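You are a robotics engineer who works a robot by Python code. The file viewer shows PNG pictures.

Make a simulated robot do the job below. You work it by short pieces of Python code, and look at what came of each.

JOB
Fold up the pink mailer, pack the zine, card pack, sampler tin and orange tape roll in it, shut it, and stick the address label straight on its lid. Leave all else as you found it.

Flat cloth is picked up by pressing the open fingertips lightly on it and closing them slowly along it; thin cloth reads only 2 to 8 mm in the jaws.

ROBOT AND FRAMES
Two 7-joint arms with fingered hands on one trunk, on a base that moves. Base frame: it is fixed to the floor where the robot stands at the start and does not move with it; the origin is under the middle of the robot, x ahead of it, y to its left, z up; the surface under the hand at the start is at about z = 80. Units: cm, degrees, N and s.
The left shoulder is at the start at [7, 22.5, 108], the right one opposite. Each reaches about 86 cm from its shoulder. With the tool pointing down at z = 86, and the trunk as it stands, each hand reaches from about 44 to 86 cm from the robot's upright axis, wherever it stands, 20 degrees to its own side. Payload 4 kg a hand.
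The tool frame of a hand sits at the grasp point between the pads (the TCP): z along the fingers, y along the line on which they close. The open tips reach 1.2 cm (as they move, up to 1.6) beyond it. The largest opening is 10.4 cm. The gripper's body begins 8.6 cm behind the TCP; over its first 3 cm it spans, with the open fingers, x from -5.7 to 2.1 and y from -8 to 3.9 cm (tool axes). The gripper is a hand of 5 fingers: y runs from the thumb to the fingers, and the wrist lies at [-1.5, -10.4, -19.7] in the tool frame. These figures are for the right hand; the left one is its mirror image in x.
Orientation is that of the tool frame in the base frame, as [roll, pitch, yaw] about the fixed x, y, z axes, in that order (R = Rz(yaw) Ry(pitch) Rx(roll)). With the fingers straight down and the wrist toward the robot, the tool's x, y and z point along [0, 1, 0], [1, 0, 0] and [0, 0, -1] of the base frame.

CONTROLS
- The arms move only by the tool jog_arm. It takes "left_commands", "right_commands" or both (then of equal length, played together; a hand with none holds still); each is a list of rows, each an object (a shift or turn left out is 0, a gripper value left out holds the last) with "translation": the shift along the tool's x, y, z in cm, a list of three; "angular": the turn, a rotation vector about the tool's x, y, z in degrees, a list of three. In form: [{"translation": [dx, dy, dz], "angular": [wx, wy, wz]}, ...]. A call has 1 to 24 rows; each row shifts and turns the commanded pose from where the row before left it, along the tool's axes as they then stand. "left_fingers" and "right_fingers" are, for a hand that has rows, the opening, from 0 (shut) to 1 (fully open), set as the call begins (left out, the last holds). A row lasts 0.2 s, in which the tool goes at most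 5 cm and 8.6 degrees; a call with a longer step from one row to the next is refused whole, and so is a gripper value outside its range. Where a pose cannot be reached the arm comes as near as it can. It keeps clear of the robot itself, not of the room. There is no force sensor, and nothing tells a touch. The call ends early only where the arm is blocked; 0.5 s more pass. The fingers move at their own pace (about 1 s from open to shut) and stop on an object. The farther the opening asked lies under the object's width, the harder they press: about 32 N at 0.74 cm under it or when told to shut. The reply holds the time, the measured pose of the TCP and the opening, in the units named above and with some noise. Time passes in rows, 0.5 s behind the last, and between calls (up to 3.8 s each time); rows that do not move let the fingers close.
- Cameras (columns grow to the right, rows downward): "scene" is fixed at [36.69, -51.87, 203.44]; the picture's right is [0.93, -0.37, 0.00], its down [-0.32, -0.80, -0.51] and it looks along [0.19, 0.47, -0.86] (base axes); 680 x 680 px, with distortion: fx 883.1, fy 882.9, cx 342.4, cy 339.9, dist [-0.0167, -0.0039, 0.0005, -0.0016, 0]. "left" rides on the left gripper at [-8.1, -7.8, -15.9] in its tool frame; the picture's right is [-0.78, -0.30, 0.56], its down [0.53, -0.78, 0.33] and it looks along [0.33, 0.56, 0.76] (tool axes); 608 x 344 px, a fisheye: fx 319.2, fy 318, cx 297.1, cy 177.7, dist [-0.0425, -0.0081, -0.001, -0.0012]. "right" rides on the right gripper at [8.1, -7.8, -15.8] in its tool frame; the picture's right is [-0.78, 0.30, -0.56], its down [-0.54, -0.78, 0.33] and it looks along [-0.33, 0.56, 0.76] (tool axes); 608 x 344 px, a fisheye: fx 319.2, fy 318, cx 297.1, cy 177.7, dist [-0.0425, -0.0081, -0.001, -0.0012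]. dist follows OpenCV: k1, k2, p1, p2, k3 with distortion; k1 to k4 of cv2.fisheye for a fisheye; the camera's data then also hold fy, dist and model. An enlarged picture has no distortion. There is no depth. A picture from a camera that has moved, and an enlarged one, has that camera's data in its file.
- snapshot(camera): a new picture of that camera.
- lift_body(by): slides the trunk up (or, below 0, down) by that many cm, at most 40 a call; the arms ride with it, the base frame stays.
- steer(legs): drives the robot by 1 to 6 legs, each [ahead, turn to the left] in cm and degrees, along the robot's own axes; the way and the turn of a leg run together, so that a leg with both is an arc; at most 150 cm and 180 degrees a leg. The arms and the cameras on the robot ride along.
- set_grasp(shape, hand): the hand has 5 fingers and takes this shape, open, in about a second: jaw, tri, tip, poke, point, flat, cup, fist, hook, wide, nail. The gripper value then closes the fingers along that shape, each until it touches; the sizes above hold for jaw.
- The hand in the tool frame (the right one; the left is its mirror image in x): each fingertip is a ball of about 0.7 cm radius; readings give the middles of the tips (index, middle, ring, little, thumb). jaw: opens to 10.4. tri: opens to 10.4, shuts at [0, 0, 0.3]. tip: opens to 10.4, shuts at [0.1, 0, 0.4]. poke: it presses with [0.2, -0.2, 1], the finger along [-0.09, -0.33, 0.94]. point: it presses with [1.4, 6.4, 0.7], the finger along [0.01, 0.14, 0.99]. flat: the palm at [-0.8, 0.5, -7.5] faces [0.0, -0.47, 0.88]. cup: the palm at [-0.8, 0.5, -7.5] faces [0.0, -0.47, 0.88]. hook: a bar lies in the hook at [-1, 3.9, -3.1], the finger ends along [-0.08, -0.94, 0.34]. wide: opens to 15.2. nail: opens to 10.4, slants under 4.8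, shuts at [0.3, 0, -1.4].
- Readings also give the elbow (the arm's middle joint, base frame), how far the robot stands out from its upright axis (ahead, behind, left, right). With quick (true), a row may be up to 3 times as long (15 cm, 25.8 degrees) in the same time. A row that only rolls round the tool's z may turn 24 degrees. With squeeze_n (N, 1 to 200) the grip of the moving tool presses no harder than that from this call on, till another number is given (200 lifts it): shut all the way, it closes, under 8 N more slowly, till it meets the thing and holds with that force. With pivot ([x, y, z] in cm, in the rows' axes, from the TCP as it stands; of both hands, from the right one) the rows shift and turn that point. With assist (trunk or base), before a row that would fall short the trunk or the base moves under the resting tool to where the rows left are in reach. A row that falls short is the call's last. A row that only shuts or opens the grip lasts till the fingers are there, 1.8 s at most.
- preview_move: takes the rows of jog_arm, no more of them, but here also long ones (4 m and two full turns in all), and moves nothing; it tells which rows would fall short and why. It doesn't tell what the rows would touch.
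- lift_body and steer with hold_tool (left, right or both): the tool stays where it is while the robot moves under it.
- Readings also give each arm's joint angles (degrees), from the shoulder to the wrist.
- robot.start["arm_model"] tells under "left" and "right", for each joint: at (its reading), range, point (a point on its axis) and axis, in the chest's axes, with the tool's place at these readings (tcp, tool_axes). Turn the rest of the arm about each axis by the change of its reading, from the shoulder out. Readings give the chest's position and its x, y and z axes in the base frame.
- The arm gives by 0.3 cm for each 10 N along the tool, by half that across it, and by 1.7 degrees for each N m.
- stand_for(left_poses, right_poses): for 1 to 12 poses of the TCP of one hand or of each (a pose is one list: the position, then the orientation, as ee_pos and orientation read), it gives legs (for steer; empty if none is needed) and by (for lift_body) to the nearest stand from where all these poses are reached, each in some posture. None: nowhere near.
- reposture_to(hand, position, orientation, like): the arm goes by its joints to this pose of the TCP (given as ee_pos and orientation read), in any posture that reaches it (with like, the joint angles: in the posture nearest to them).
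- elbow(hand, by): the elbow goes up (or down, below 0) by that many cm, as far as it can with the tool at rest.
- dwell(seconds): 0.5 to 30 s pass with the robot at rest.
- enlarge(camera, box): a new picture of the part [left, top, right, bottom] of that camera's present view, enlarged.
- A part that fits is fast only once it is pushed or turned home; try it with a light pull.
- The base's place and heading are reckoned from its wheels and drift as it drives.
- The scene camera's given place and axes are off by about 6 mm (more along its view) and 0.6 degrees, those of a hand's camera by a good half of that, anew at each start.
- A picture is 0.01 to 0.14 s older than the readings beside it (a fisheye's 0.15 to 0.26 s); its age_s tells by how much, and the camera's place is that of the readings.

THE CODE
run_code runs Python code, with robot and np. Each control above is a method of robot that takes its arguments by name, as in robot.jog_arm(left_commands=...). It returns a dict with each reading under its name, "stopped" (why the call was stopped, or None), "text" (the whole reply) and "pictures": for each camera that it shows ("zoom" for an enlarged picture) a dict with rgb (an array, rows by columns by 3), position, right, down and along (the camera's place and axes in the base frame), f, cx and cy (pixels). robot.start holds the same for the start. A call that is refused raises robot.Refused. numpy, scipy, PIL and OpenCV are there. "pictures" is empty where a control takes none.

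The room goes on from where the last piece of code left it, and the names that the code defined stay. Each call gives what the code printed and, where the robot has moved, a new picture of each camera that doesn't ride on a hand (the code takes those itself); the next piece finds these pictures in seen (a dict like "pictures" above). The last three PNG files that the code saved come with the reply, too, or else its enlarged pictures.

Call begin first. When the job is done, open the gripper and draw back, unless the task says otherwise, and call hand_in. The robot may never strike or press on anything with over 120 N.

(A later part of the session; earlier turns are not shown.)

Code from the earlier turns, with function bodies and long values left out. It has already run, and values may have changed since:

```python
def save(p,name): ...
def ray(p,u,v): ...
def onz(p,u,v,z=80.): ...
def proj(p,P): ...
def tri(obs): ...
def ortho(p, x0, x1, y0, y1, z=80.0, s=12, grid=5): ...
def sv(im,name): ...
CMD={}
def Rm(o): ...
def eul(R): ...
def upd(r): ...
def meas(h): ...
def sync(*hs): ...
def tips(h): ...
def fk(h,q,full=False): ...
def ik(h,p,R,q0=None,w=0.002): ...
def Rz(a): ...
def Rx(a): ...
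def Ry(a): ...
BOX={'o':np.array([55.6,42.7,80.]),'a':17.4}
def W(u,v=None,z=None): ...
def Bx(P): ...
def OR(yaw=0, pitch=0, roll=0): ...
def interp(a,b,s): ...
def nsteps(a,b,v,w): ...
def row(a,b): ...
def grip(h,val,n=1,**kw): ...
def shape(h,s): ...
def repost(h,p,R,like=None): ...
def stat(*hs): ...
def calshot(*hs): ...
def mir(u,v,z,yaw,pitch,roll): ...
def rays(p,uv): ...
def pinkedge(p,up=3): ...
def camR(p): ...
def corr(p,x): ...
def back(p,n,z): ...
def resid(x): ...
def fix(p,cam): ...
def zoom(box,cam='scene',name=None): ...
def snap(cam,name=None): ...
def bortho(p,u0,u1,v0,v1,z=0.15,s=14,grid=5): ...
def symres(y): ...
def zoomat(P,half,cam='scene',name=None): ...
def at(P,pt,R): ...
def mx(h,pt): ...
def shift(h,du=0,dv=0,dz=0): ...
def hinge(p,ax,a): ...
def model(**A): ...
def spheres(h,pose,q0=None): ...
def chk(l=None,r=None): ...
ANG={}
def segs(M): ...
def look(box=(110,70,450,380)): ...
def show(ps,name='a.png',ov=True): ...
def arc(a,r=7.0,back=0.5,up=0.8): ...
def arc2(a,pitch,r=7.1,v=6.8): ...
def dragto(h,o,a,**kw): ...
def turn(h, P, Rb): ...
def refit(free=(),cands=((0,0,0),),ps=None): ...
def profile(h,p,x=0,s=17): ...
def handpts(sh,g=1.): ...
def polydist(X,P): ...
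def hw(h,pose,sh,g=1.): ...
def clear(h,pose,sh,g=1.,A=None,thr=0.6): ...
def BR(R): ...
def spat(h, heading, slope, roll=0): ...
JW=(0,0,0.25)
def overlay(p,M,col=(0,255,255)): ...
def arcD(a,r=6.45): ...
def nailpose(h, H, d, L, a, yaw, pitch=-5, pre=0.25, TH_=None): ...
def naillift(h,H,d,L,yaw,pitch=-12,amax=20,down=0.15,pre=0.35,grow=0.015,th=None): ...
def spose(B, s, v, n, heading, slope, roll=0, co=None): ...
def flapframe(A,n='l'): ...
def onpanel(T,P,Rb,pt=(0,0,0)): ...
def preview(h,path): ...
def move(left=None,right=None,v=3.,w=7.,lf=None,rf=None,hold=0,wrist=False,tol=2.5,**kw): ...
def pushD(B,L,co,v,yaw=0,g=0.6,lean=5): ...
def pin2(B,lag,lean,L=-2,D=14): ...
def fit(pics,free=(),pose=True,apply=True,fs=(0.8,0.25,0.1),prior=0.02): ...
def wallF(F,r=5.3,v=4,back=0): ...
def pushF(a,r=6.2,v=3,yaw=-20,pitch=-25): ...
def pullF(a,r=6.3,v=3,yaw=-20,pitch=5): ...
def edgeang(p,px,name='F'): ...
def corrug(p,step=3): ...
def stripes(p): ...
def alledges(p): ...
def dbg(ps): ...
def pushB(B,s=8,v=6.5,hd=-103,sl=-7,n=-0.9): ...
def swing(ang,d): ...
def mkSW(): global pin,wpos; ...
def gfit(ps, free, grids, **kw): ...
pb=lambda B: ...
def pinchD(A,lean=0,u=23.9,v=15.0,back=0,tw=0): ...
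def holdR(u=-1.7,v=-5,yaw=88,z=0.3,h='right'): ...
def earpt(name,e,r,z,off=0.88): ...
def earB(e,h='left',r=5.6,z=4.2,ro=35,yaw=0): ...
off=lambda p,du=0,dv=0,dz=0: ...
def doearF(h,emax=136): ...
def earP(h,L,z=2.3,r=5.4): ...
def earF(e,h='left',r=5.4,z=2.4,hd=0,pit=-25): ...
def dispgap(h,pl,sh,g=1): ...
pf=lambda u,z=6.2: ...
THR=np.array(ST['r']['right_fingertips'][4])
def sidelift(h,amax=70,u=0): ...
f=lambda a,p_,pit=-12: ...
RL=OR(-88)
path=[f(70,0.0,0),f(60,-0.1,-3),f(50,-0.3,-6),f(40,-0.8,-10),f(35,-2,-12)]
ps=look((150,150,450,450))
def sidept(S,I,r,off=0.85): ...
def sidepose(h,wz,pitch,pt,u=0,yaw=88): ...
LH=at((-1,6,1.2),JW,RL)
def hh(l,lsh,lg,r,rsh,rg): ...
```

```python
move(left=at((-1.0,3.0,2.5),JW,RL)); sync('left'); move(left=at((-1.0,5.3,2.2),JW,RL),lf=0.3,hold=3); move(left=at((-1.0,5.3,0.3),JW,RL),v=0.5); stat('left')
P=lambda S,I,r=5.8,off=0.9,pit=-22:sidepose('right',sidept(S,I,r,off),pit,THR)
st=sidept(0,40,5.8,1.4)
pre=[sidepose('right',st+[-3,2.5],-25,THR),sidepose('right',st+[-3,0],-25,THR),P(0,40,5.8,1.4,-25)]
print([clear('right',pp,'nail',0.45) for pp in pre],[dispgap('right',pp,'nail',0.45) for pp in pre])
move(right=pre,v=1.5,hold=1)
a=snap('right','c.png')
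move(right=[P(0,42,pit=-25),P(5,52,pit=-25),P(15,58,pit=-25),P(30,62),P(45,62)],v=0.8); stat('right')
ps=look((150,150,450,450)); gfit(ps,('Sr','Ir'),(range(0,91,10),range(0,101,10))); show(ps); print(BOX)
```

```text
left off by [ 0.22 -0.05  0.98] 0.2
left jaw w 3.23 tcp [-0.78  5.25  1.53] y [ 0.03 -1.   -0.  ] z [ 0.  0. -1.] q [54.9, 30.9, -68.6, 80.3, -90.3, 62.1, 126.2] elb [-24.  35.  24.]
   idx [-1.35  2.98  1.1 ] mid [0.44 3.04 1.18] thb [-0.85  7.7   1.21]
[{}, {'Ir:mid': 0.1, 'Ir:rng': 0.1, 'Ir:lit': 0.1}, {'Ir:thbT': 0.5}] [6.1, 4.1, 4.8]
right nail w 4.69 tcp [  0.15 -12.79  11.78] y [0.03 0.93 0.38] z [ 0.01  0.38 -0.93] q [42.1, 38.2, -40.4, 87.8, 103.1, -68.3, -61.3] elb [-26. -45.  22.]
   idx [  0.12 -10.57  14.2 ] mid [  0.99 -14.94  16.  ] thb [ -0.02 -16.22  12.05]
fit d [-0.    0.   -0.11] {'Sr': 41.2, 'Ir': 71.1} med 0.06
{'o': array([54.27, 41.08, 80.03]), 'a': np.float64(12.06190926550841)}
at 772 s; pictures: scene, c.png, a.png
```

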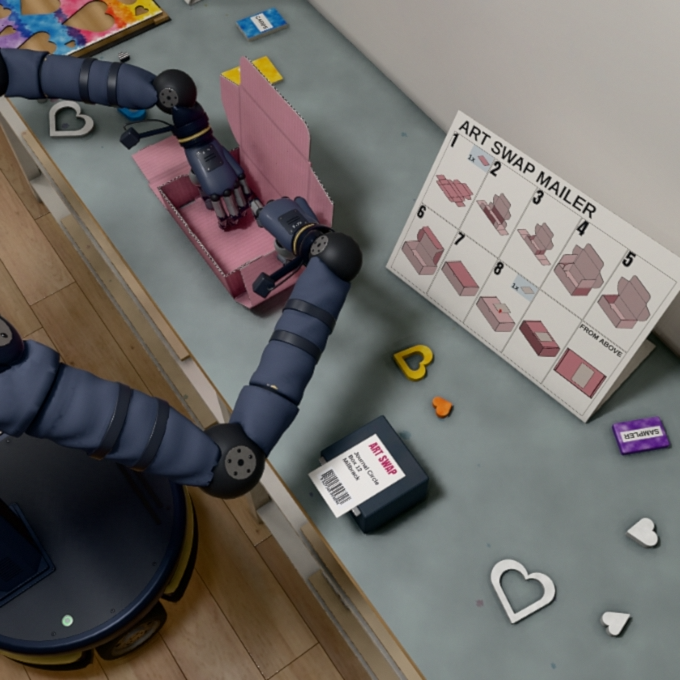

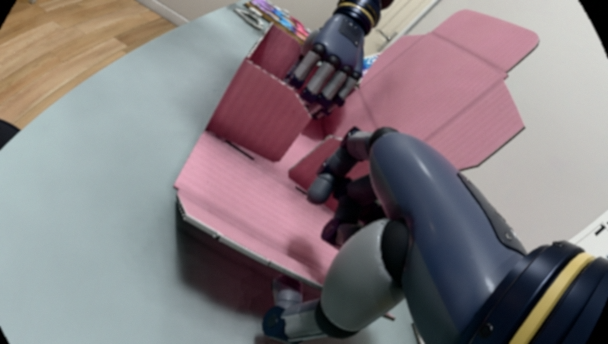

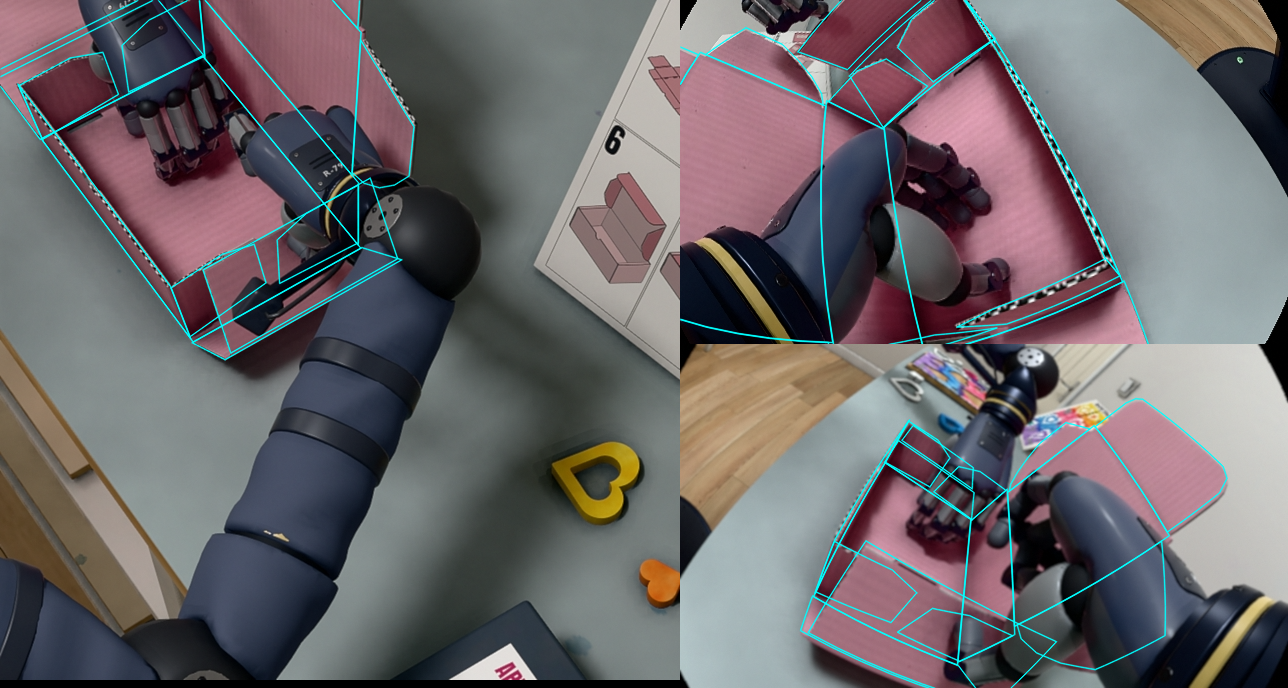

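```python
move(right=[P(60,64),P(75,64),P(85,64,pit=-18),P(92,64,pit=-15)],v=0.8); stat('right')
ps=look((150,130,430,410)); ANG.update(Sr=85,Ir=72); fit(ps,('Sr','Ir','F','B')); show(ps); show(ps,'b.png',ov=False); print(BOX)
```

```text
right nail w 4.71 tcp [ 0.07 -2.51 10.94] y [0.03 0.97 0.26] z [ 0.01  0.26 -0.97] q [49.1, 26.2, -50.2, 87.0, 87.9, -65.0, -46.6] elb [-21. -38.  21.]
   idx [ 0.05  0.   13.07] mid [ 0.93 -4.1  15.39] thb [-0.09 -5.88 11.55]
fit d [-0.03  0.04 -0.23] {'Sr': 82.0, 'Ir': 47.0, 'F': 84.9, 'B': 86.8} med 0.05
{'o': array([54.23, 41.11, 80.03]), 'a': np.float64(11.830206684881517)}
at 775 s; pictures: scene, a.png, b.png
```

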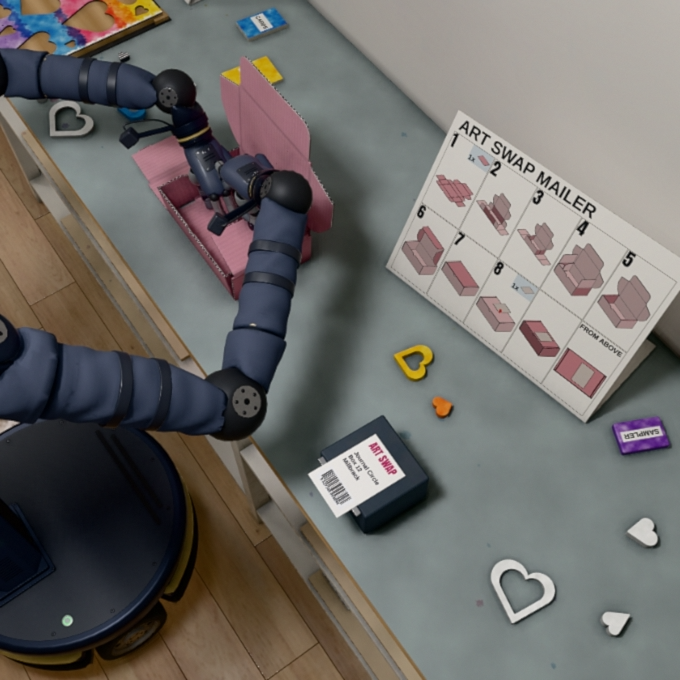

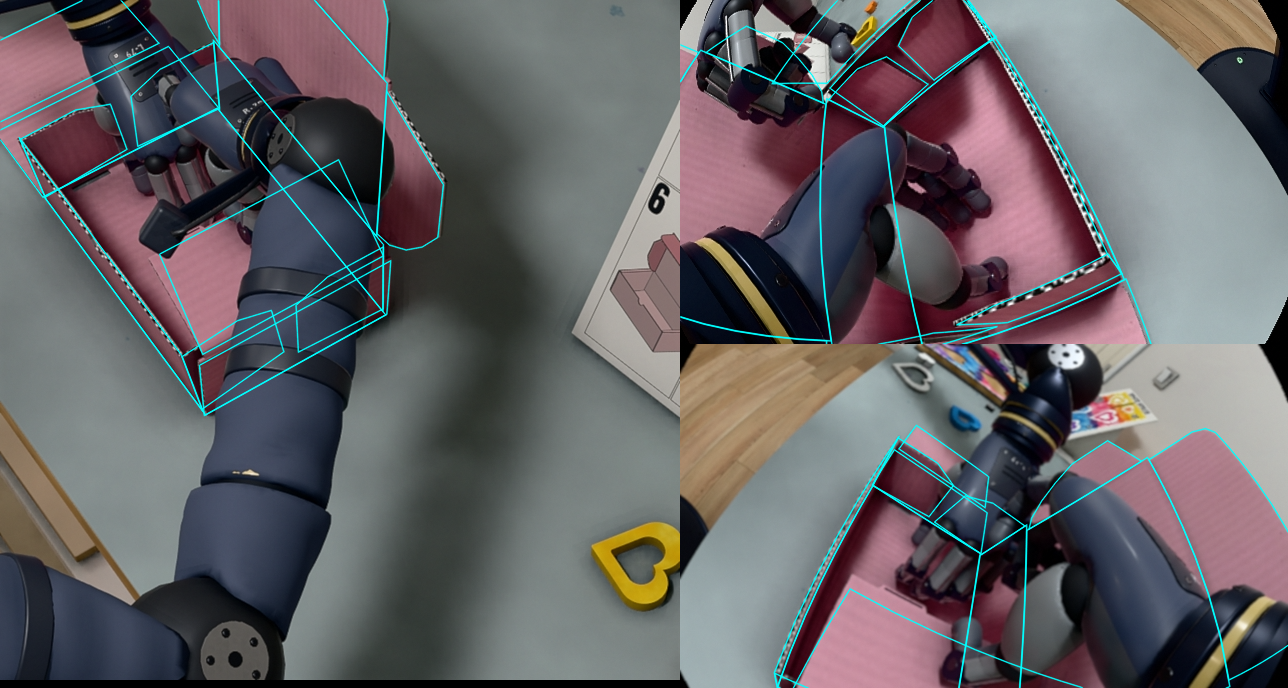

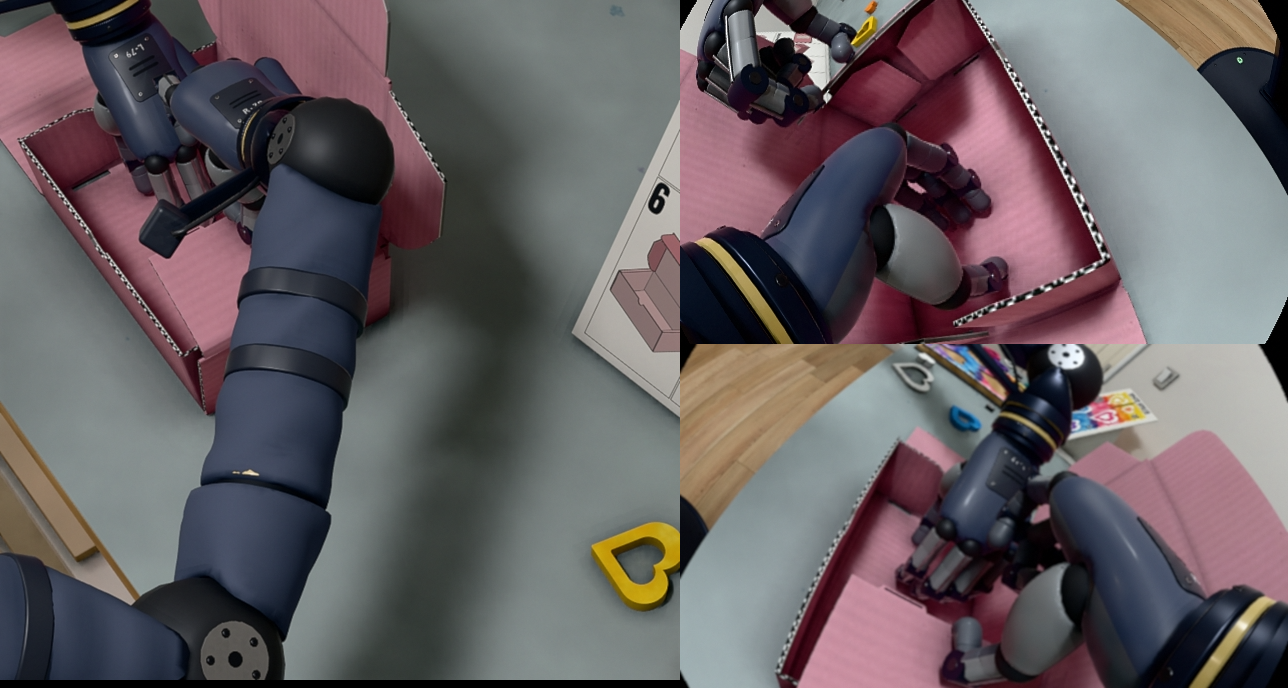

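```python
move(right=[P(80,58),P(68,50),P(58,42),P(50,36,off=1.5),P(45,30,off=3)],v=1.2); stat('right')
ps=look((150,130,450,430)); gfit(ps,('Sr','Ir'),(range(40,91,10),range(20,81,10))); show(ps); print(BOX)
```

```text
right nail w 4.63 tcp [ -0.04 -18.23  10.72] y [0.04 0.93 0.37] z [ 0.02  0.37 -0.93] q [39.0, 43.0, -36.6, 86.2, 107.1, -71.3, -67.2] elb [-28. -47.  22.]
   idx [ -0.06 -16.    13.14] mid [  0.78 -20.37  14.94] thb [ -0.24 -21.65  10.91]
fit d [ 0.01 -0.04  0.  ] {'Sr': 40.6, 'Ir': 81.0} med 0.08
{'o': array([54.25, 41.07, 80.03]), 'a': np.float64(11.834492091192793)}
at 779 s; pictures: scene, a.png
```

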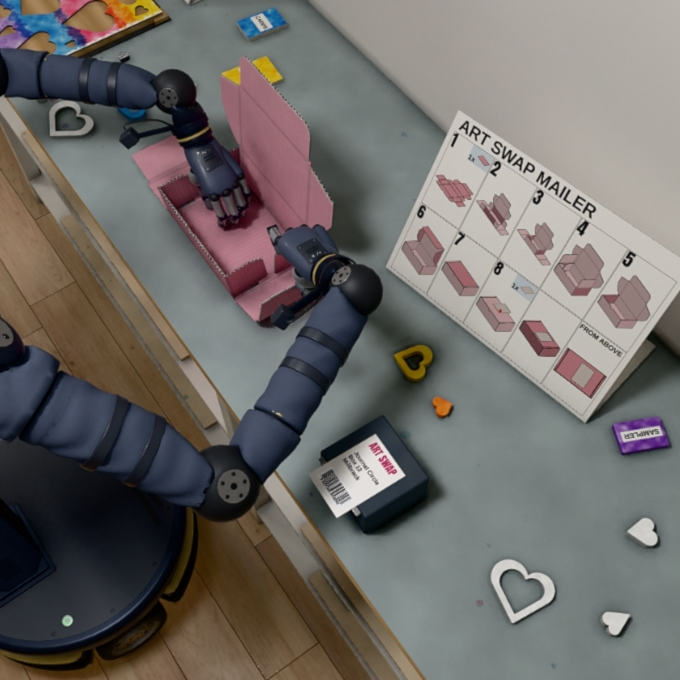

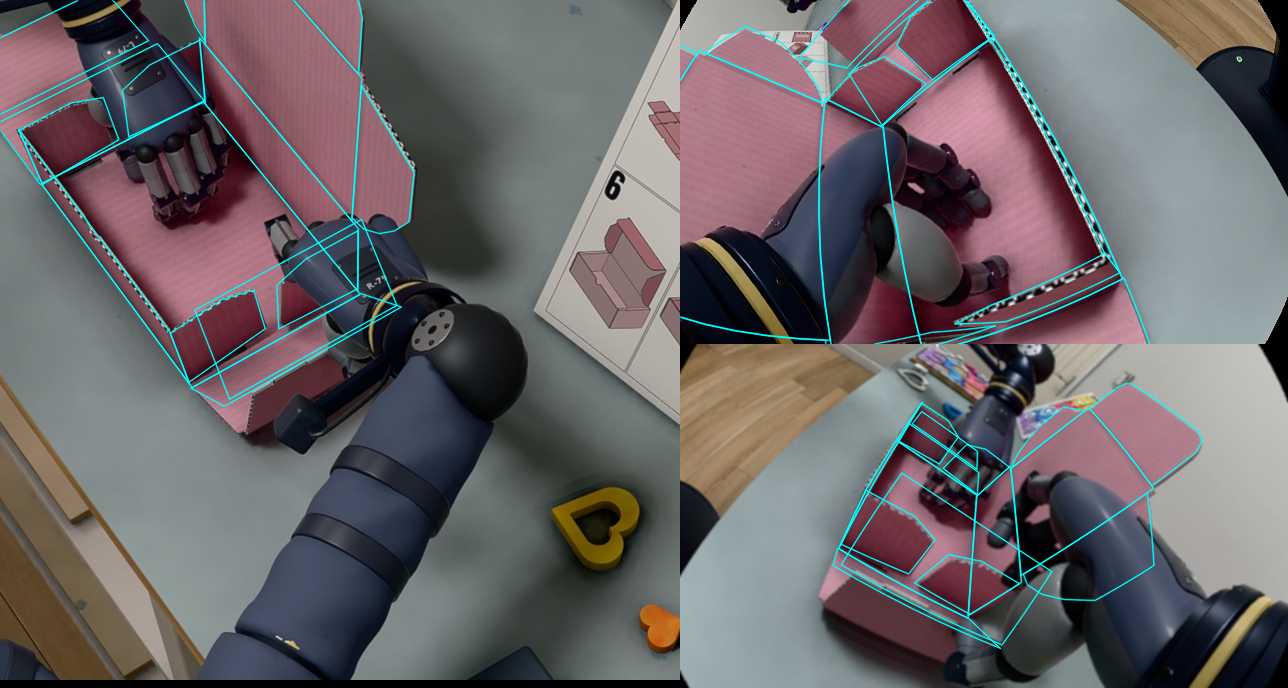

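```python
gfit(ps,('Sr','Ir'),(range(0,41,5),range(40,101,10))); show(ps); print(clear('right',meas('right'),'nail',0.45))
```

```text
fit d [0.01 0.02 0.15] {'Sr': 20.2, 'Ir': 57.7} med 0.07
{'Ir:thbT': 0.2}
at 779 s; pictures: a.png
```

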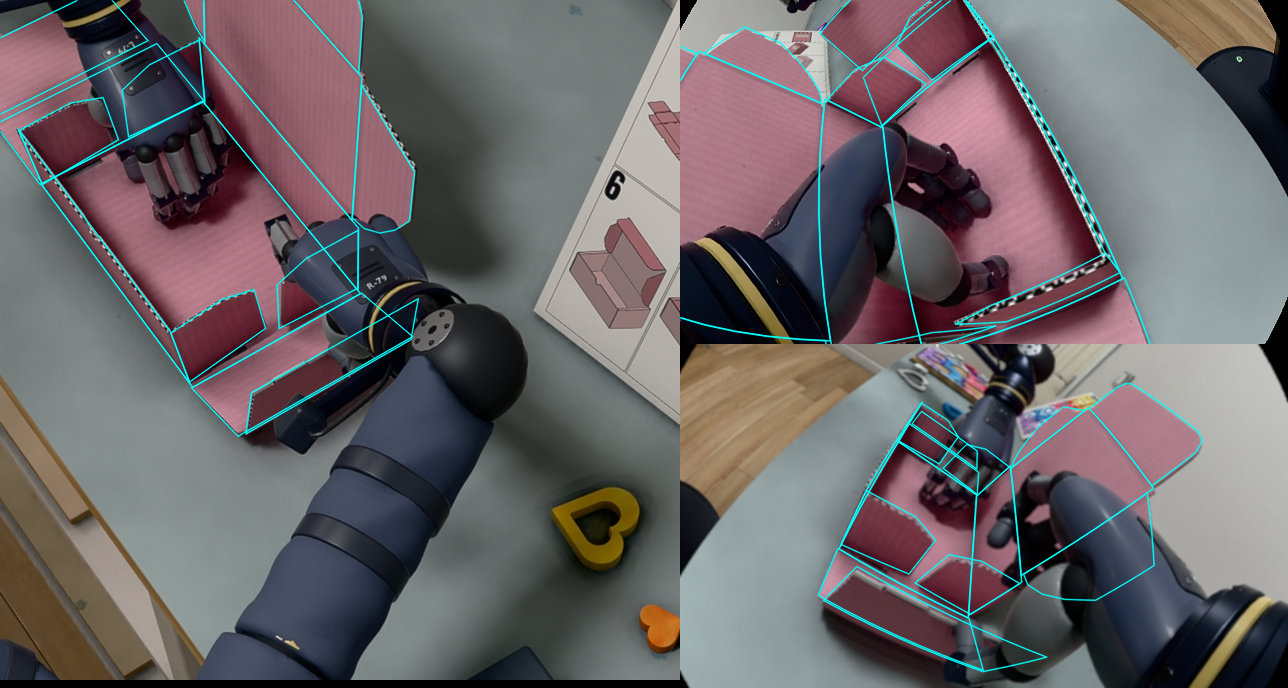

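```python
move(right=off(CMD['right'],0,1,3),v=1); move(right=off(CMD['right'],0,-4,3),v=1.5); stat('right')
ps=look((150,130,450,430)); gfit(ps,('Sr','Ir'),(range(0,71,7),range(20,91,10))); show(ps); print(clear('right',meas('right'),'nail',0.45))
```

```text
right nail w 4.64 tcp [ -0.04 -21.29  16.82] y [0.04 0.93 0.38] z [ 0.02  0.38 -0.93] q [43.1, 47.6, -34.1, 88.3, 111.2, -76.1, -63.4] elb [-28. -49.  24.]
   idx [ -0.07 -19.07  19.24] mid [  0.78 -23.44  21.04] thb [ -0.23 -24.72  17.  ]
fit d [0.   0.02 0.  ] {'Sr': 31.6, 'Ir': 47.5} med 0.06
{}
at 781 s; pictures: scene, a.png
```

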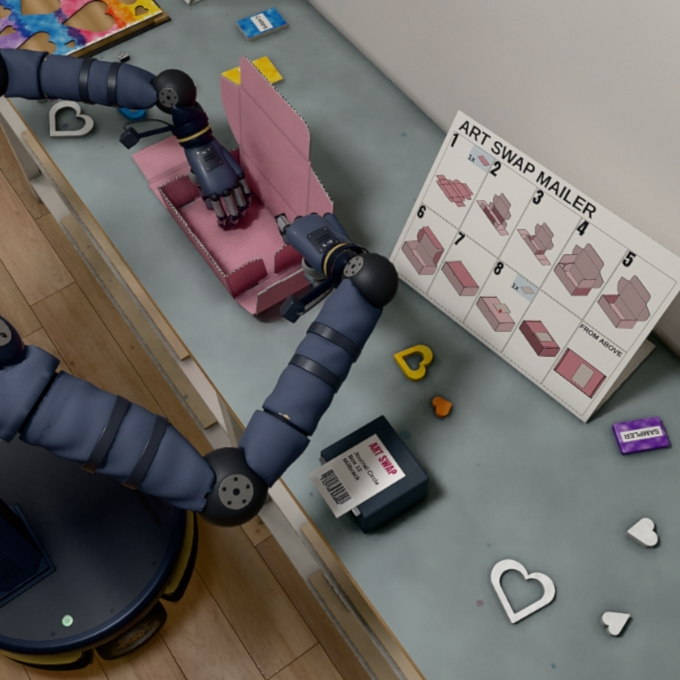

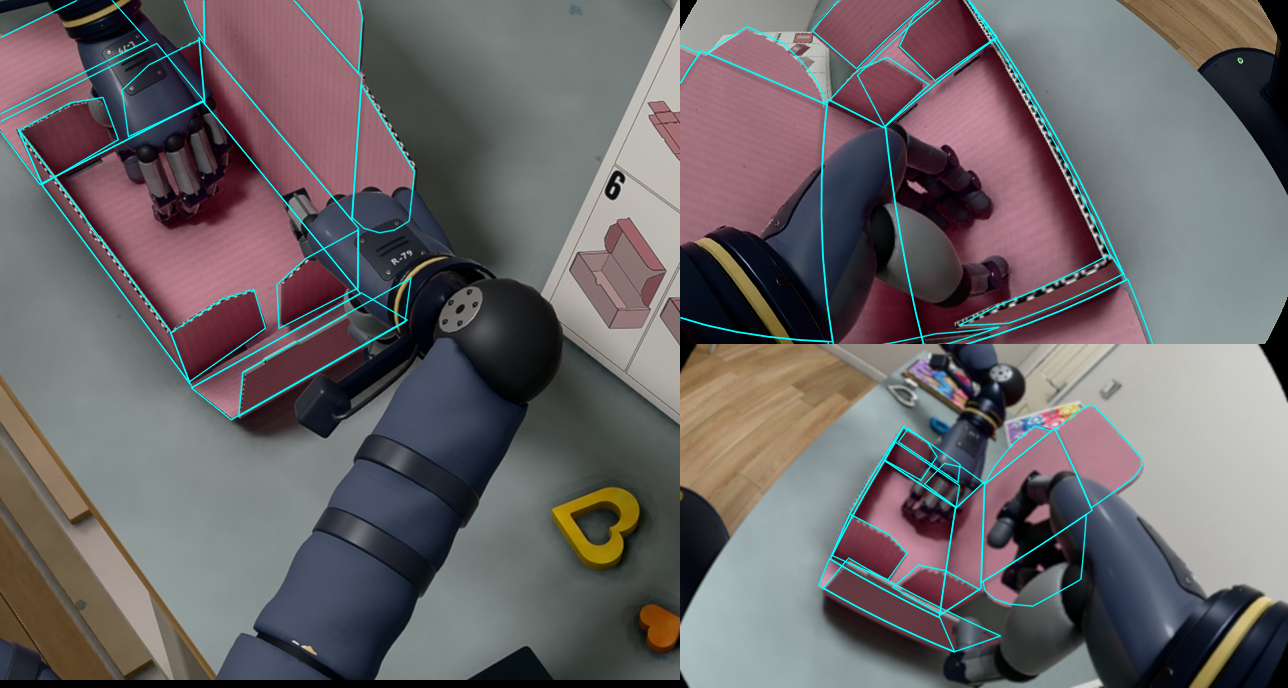

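```python
move(right=off(CMD['right'],0,-3,2)); shape('right','jaw'); grip('right',0.6,4); sync('right'); p,R=meas('right'); print(np.round((tips('right')-p)@R,2))
def jawpose(h,S,I,r,pitch,g,off=0.8,u=-1.0):
    return sidepose(h,sidept(S,I,r,off),pitch,(0,0.7+5.15*g,0.38),u)
def thumbwz(h,pose,g):
    s=-1 if h=='right' else 1; q=Bx(pose[0]+pose[1]@np.array([0,-0.8-5.1*g,0.2])); return np.round([11.65-s*q[1],q[2]],2)
LH=meas('left')
for S,I,r,pit in [(32,48,5.8,-40),(50,58,5.8,-40),(70,62,5.8,-40),(85,65,5.7,-38),(90,75,5.6,-36),(90,90,5.5,-26),(90,105,5.5,-15)]:
    pp=jawpose('right',S,I,r,pit,0.6); print(S,I,thumbwz('right',pp,0.6),clear('right',pp,'jaw',0.6,dict(ANG,Sr=S,Ir=I),thr=0.3),hh(LH,'jaw',0.3,pp,'jaw',0.6),dispgap('right',pp,'jaw',0.6)); chk(LH,pp)
```

```text
[[ 0.59  3.73  0.37]
 [-1.01  3.74  0.34]
 [-2.79  3.97  0.02]
 [-4.3   4.15 -1.29]
 [-0.1  -3.86  0.28]]
32 48 [-14.52   5.45] {'Ir:idx': 0.2, 'Ir:idxT': -0.1, 'Ir:mid': -0.3, 'Ir:midT': -0.1, 'Ir:rng': 0.0, 'Ir:rngT': 0.2} 19.6 3.6
gap 27.7 (5, 5) | L [ 55  31 -69  80 -90  62 126] 0.0 low 6.6 | R [ 28  41 -25  72 124 -80 -89] 0.0 low 9.2
50 58 [-9.9   7.52] {'Ir:idxT': -0.1, 'Ir:mid': 0.2, 'Ir:midT': -0.1} 15.8 5.6
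gap 23.7 (5, 5) | L [ 55  31 -69  80 -90  62 126] 0.0 low 6.6 | R [ 29  40 -27  79 122 -74 -83] 0.0 low 11.3
70 62 [-5.12  7.9 ] {'Ir:idxT': -0.1, 'Ir:midT': -0.1} 11.4 7.0
gap 19.2 (5, 5) | L [ 55  31 -69  80 -90  62 126] 0.0 low 6.6 | R [ 30  37 -30  83 118 -69 -79] 0.0 low 11.7
85 65 [-1.93  7.17] {'Ir:idxT': -0.1, 'Ir:midT': -0.1} 8.0 7.8
gap 15.6 (5, 5) | L [ 55  31 -69  80 -90  62 126] 0.0 low 6.6 | R [ 31  34 -33  84 114 -66 -76] 0.0 low 11.1
90 75 [-0.66  6.03] {'Sr:thbT': -0.2, 'Ir:idxT': -0.1, 'Ir:midT': -0.1} 6.2 8.2
gap 13.7 (5, 5) | L [ 55  31 -69  80 -90  62 126] 0.0 low 6.6 | R [ 32  33 -35  84 111 -64 -75] 0.0 low 10.1
90 90 [-0.96  5.7 ] {'Sr:thbT': 0.1, 'Ir:idxT': -0.1, 'Ir:midT': -0.1, 'Ir:rngT': 0.3} 5.3 9.2
gap 12.2 (5, 5) | L [ 55  31 -69  80 -90  62 126] 0.0 low 6.6 | R [ 36  34 -41  87 102 -63 -66] 0.0 low 10.4
90 105 [-1.36  5.57] {'Ir:idxT': -0.0, 'Ir:midT': -0.1, 'Ir:rngT': 0.2} 4.6 10.4
gap 10.5 (5, 5) | L [ 55  31 -69  80 -90  62 126] 0.0 low 6.6 | R [ 41  34 -46  89  92 -65 -56] 0.0 low 10.6
at 784 s; pictures: scene
```

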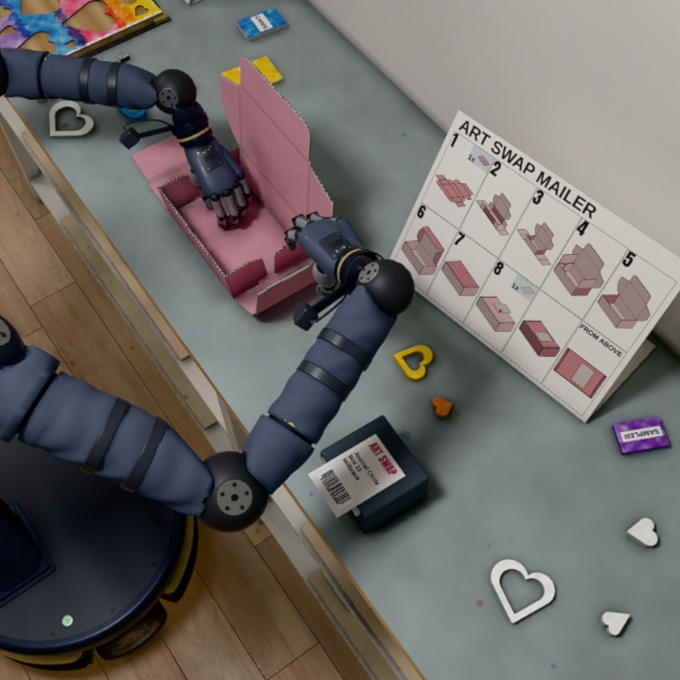

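```python
from scipy.optimize import brentq
def rollpose(h,I,r,g,wt=-0.8,S=90,off=0.8,u=-1.0):
    fn=lambda pit:thumbwz_(h,jawpose(h,S,I,r,pit,g,off,u),g)[0]-wt
    pit=brentq(fn,-70,-2) if fn(-2)<0 else 0.
    return jawpose(h,S,I,r,pit,g,off,u),pit
def thumbwz_(h,pose,g):
    s=-1 if h=='right' else 1; q=Bx(pose[0]+pose[1]@np.array([0,-0.8-5.1*g,0.25])); return np.array([11.65-s*q[1],q[2]])
h='right'
a0=jawpose(h,32,48,5.8,-33,0.6,2.2)
print(clear(h,a0,'jaw',0.6),dispgap(h,a0,'jaw',0.6)); 
move(right=[off(a0,0,0,7),a0],v=2); 
path=[jawpose(h,32,50,5.8,-33,0.6),jawpose(h,50,60,5.8,-33,0.6),jawpose(h,70,63,5.8,-33,0.6),jawpose(h,85,65,5.7,-33,0.6),rollpose(h,78,5.6,0.6)[0],rollpose(h,90,5.5,0.6)[0]]
move(right=path,v=0.9); stat('right')
ps=look((150,130,430,410)); gfit(ps,('Sr','Ir'),(range(75,96,5),range(70,111,5))); show(ps); show(ps,'b.png',ov=False)
```

```text
{} 5.9
right jaw w 6.24 tcp [-1.32 -9.    7.68] y [0.03 0.88 0.48] z [ 0.01  0.48 -0.88] q [35.7, 34.4, -40.7, 86.0, 105.3, -62.2, -68.5] elb [-27. -43.  18.]
   idx [-1.93 -5.4   9.18] mid [-0.11 -5.44  9.17] thb [ -1.49 -12.33   5.54]
fit d [-0.01 -0.1  -0.05] {'Sr': 85.4, 'Ir': 105.5} med 0.06
at 791 s; pictures: scene, a.png, b.png
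```

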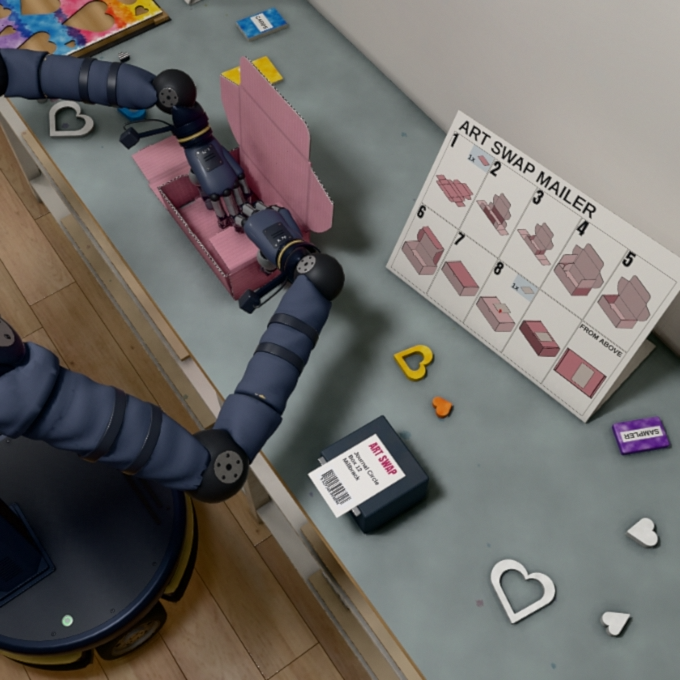

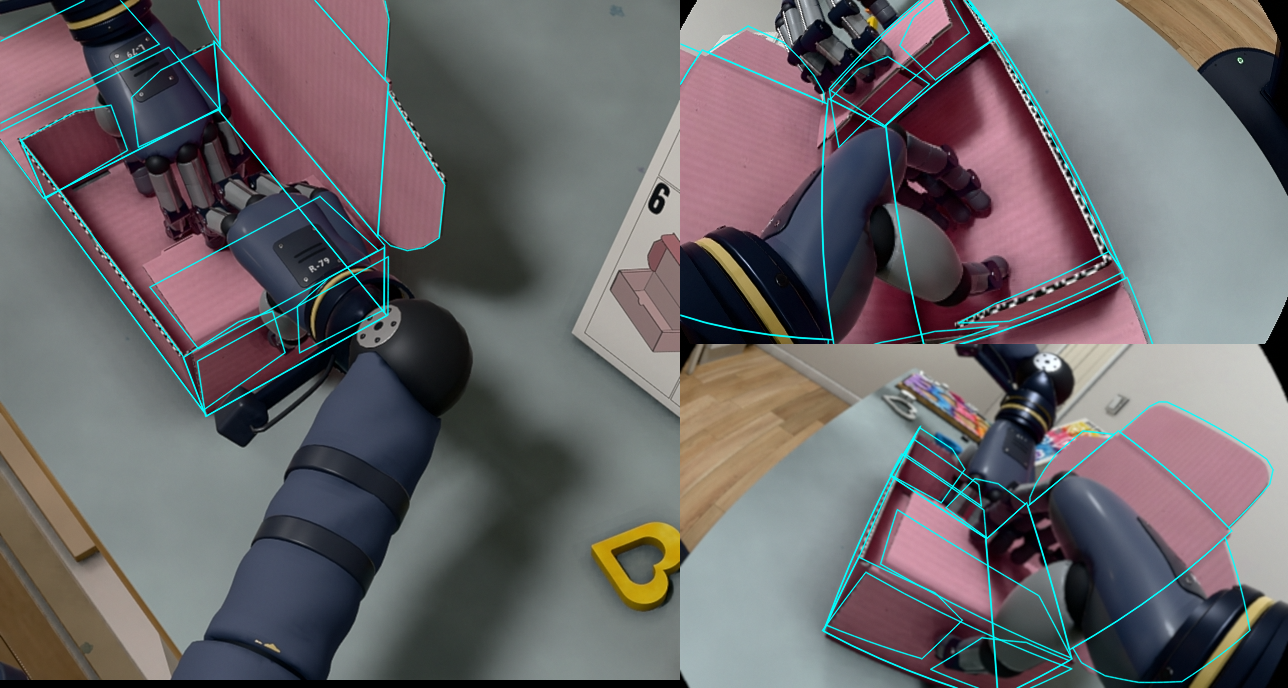

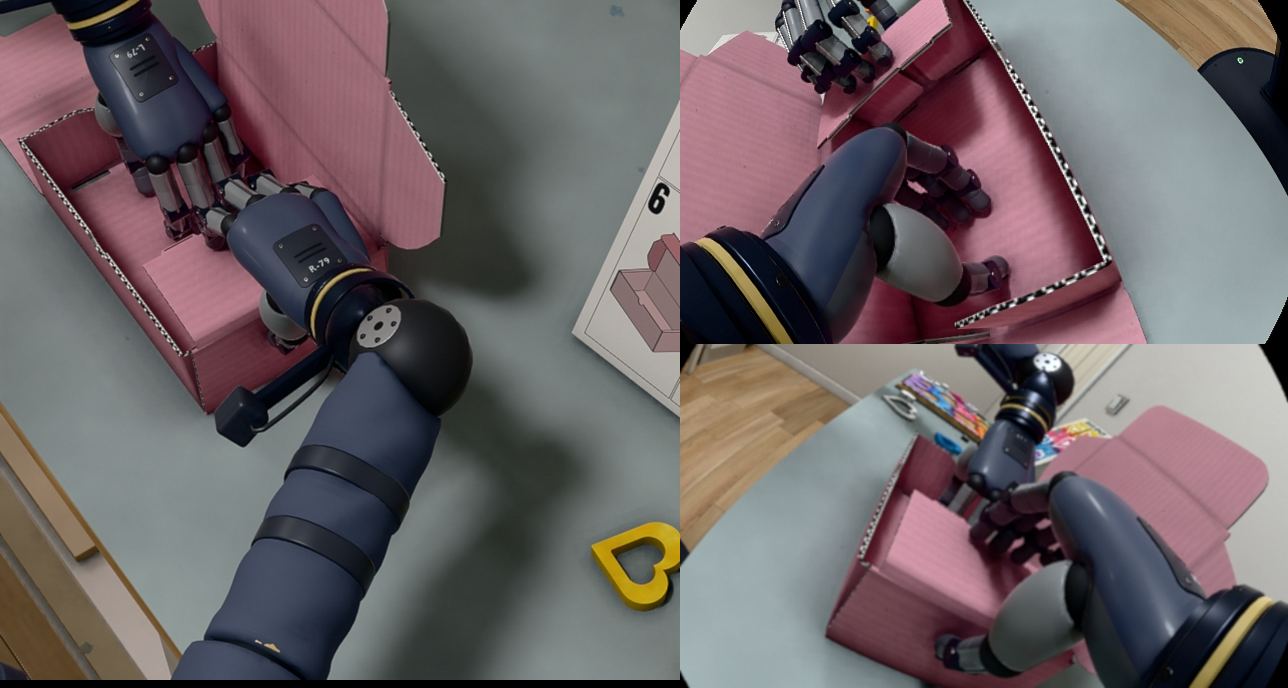

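```python
def rollsteps(h,steps):
    key='rf' if h=='right' else 'lf'
    for I,r,g in steps:
        pp,pit=rollpose(h,I,r,g); mid=interp(CMD[h],pp,0.6)
        move(**{h:mid},v=0.6,w=4); move(**{h:pp,key:g},v=0.6,w=4)
        t=Bx(tips(h)); print(I,round(pit),'idx',np.round(t[0],2),'thb',np.round(t[4],2))
move(right=[rollpose(h,100,5.5,0.6)[0],rollpose(h,112,5.5,0.6)[0]],v=0.6,w=4)
rollsteps(h,[(124,5.5,0.53),(134,5.4,0.46),(144,5.3,0.38)])
ps=look((150,130,430,410)); ANG.update(Sr=90,Ir=144); show(ps); show(ps,'b.png',ov=False)
```

```text
124 -23 idx [-1.72 -5.94  5.65] thb [ -1.39 -12.27   3.17]
right off by [-0.23  0.2   0.29] 0.3
134 -20 idx [-1.84 -6.47  4.94] thb [ -1.47 -12.22   2.93]
144 -16 idx [-1.81 -7.46  4.02] thb [ -1.39 -12.25   2.72]
at 797 s; pictures: scene, a.png, b.png
```

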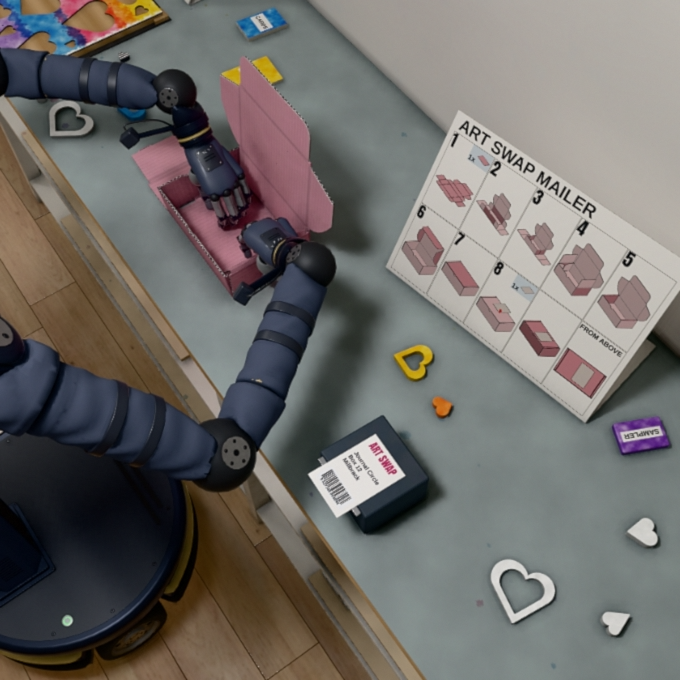

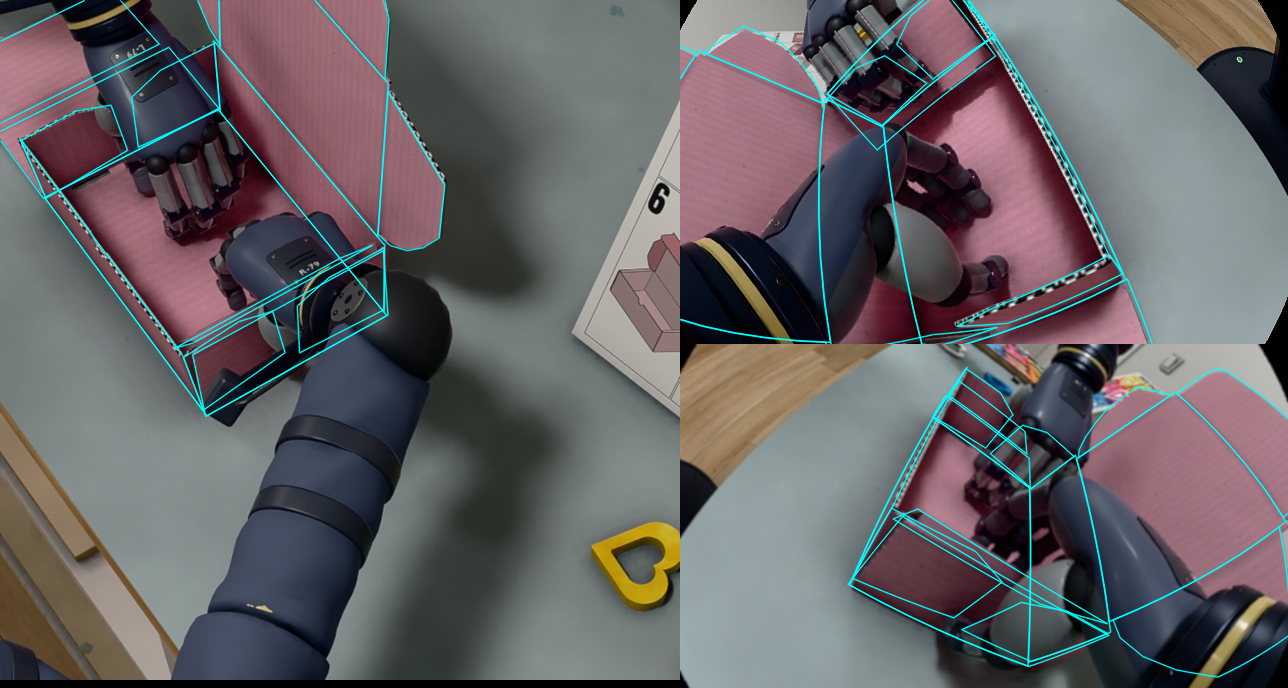

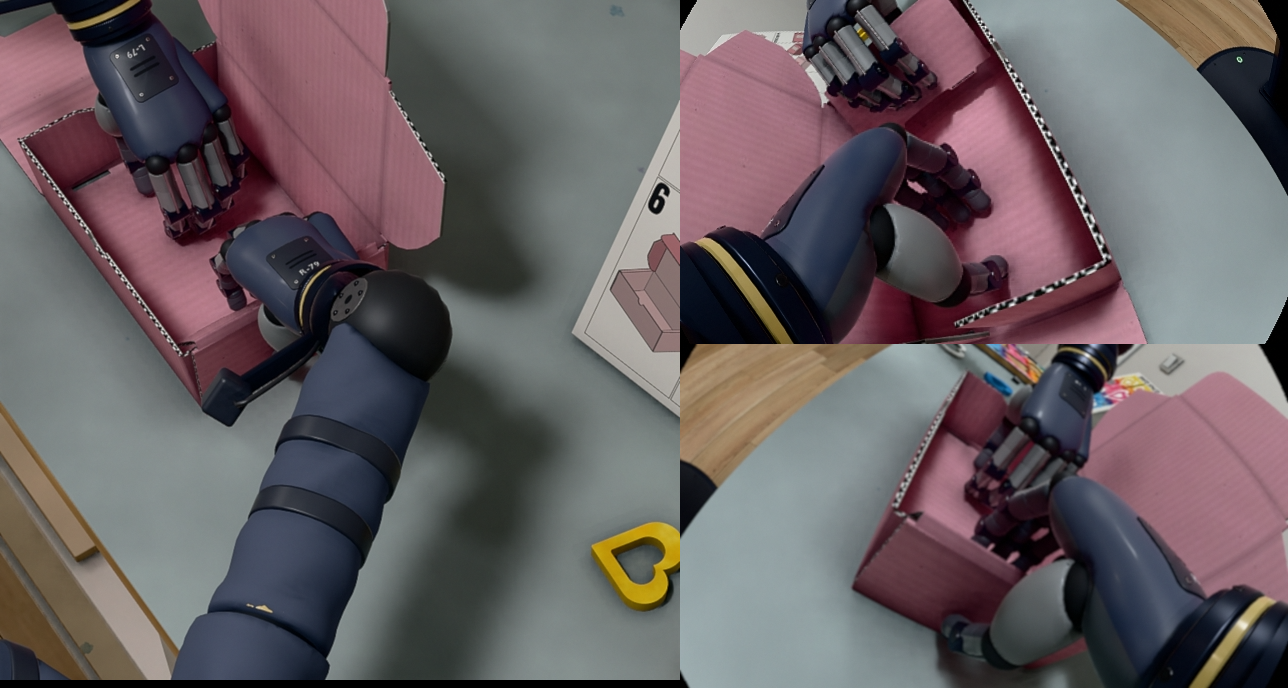

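```python
rollsteps(h,[(154,5.2,0.3),(163,5.1,0.22)])
z1=zoomat(W(-4,-10.5,1),60,'left','c.png')
rollsteps(h,[(171,5.1,0.14)])
pp=sidepose(h,(0.35,2.5),-3,(0,0,0.3),-1.0); move(right=pp,v=0.5,w=3); print(grip('right',0.0,3,squeeze_n=20)); stat('right')
z2=zoomat(W(-4,-10.5,1),60,'left','a.png')
ps=look((150,130,430,410)); ANG.update(Sr=90,Ir=180); show(ps,'b.png',ov=False)
```

```text
154 -13 idx [-1.6  -8.76  3.21] thb [ -1.25 -12.12   2.63]
right off by [-0.27 -0.3  -0.26] 0.7
163 -5 idx [-1.92 -9.3   2.93] thb [ -1.37 -12.13   2.82]
right off by [-0.21 -0.51 -0.13] 0.4
171 0 idx [ -1.7  -10.14   2.74] thb [ -1.3  -12.23   3.01]
1.09
right jaw w 1.09 tcp [ -1.22 -11.15   2.87] y [0.03 1.   0.05] z [-0.    0.05 -1.  ] q [45.5, 34.4, -54.5, 87.3, 84.3, -66.9, -50.9] elb [-24. -42.  21.]
   idx [ -1.67 -10.2    2.62] mid [ -0.09 -10.22   2.52] thb [ -1.28 -12.1    2.72]
at 804 s; pictures: scene, c.png, a.png, b.png
```

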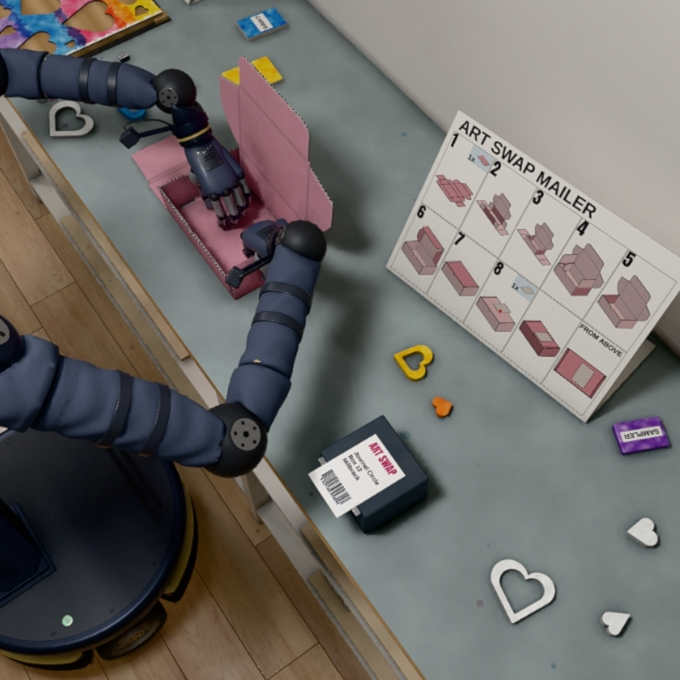

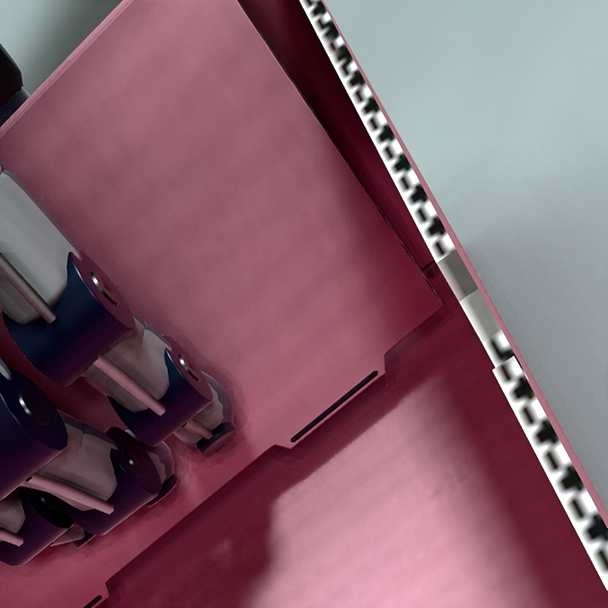

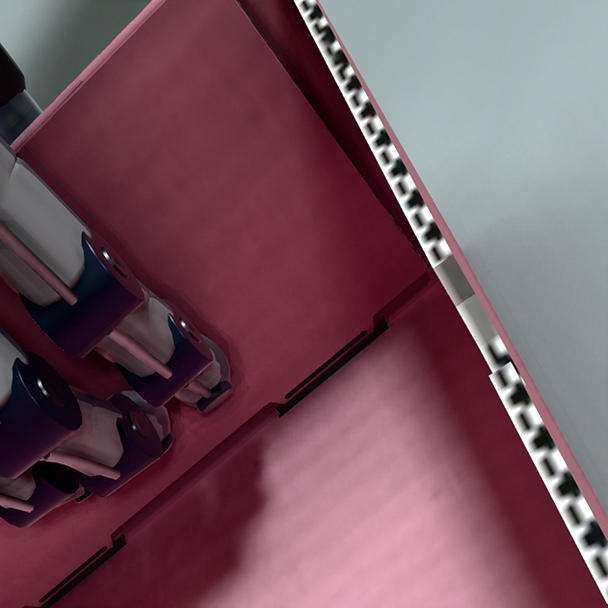

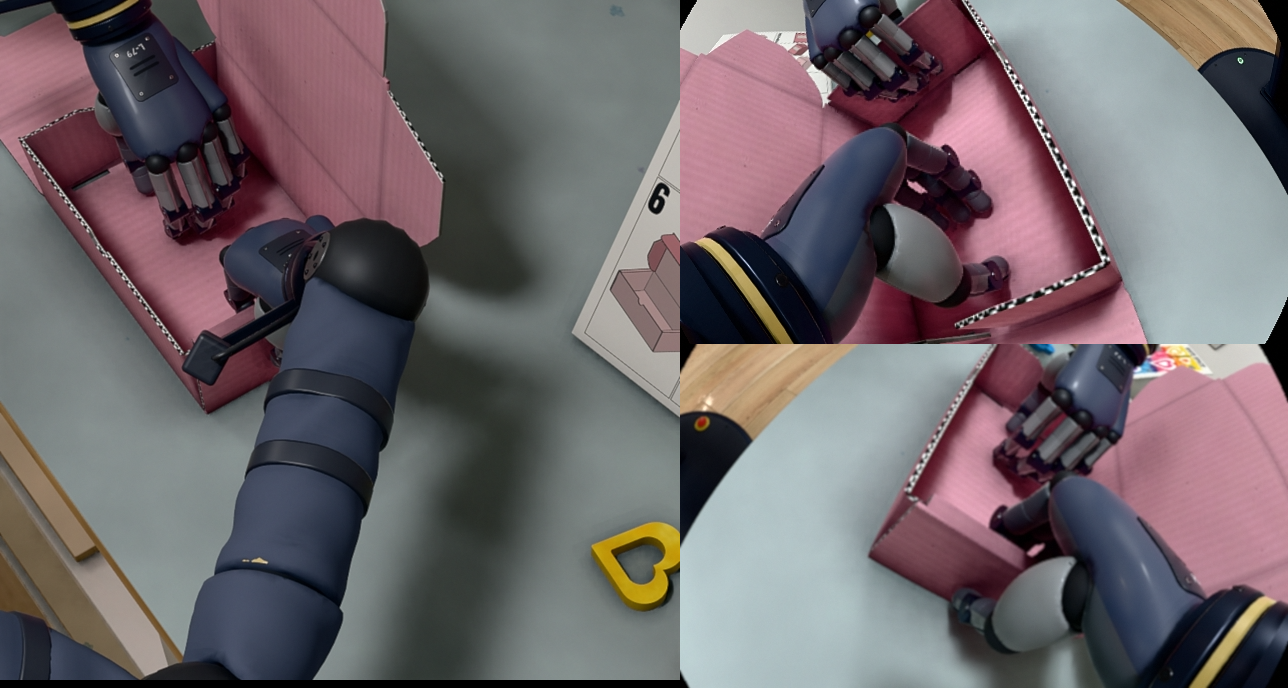

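```python
z2=zoomat(W(-4,-11,0.3),25,'left','a.png')
print(grip('right',0.2,4)); z3=zoomat(W(-4,-11,0.3),25,'left','b.png'); z4=zoomat(W(-4,-10.5,1),60,'left','c.png'); stat('right')
```

```text
2.07
right jaw w 2.07 tcp [ -1.22 -11.09   2.86] y [0.03 1.   0.05] z [-0.    0.05 -1.  ] q [45.4, 34.4, -54.5, 87.5, 84.2, -66.6, -50.7] elb [-24. -43.  21.]
   idx [-1.82 -9.53  2.64] mid [-0.05 -9.53  2.64] thb [ -1.22 -12.52   2.56]
at 806 s; pictures: scene, a.png, b.png, c.png
```

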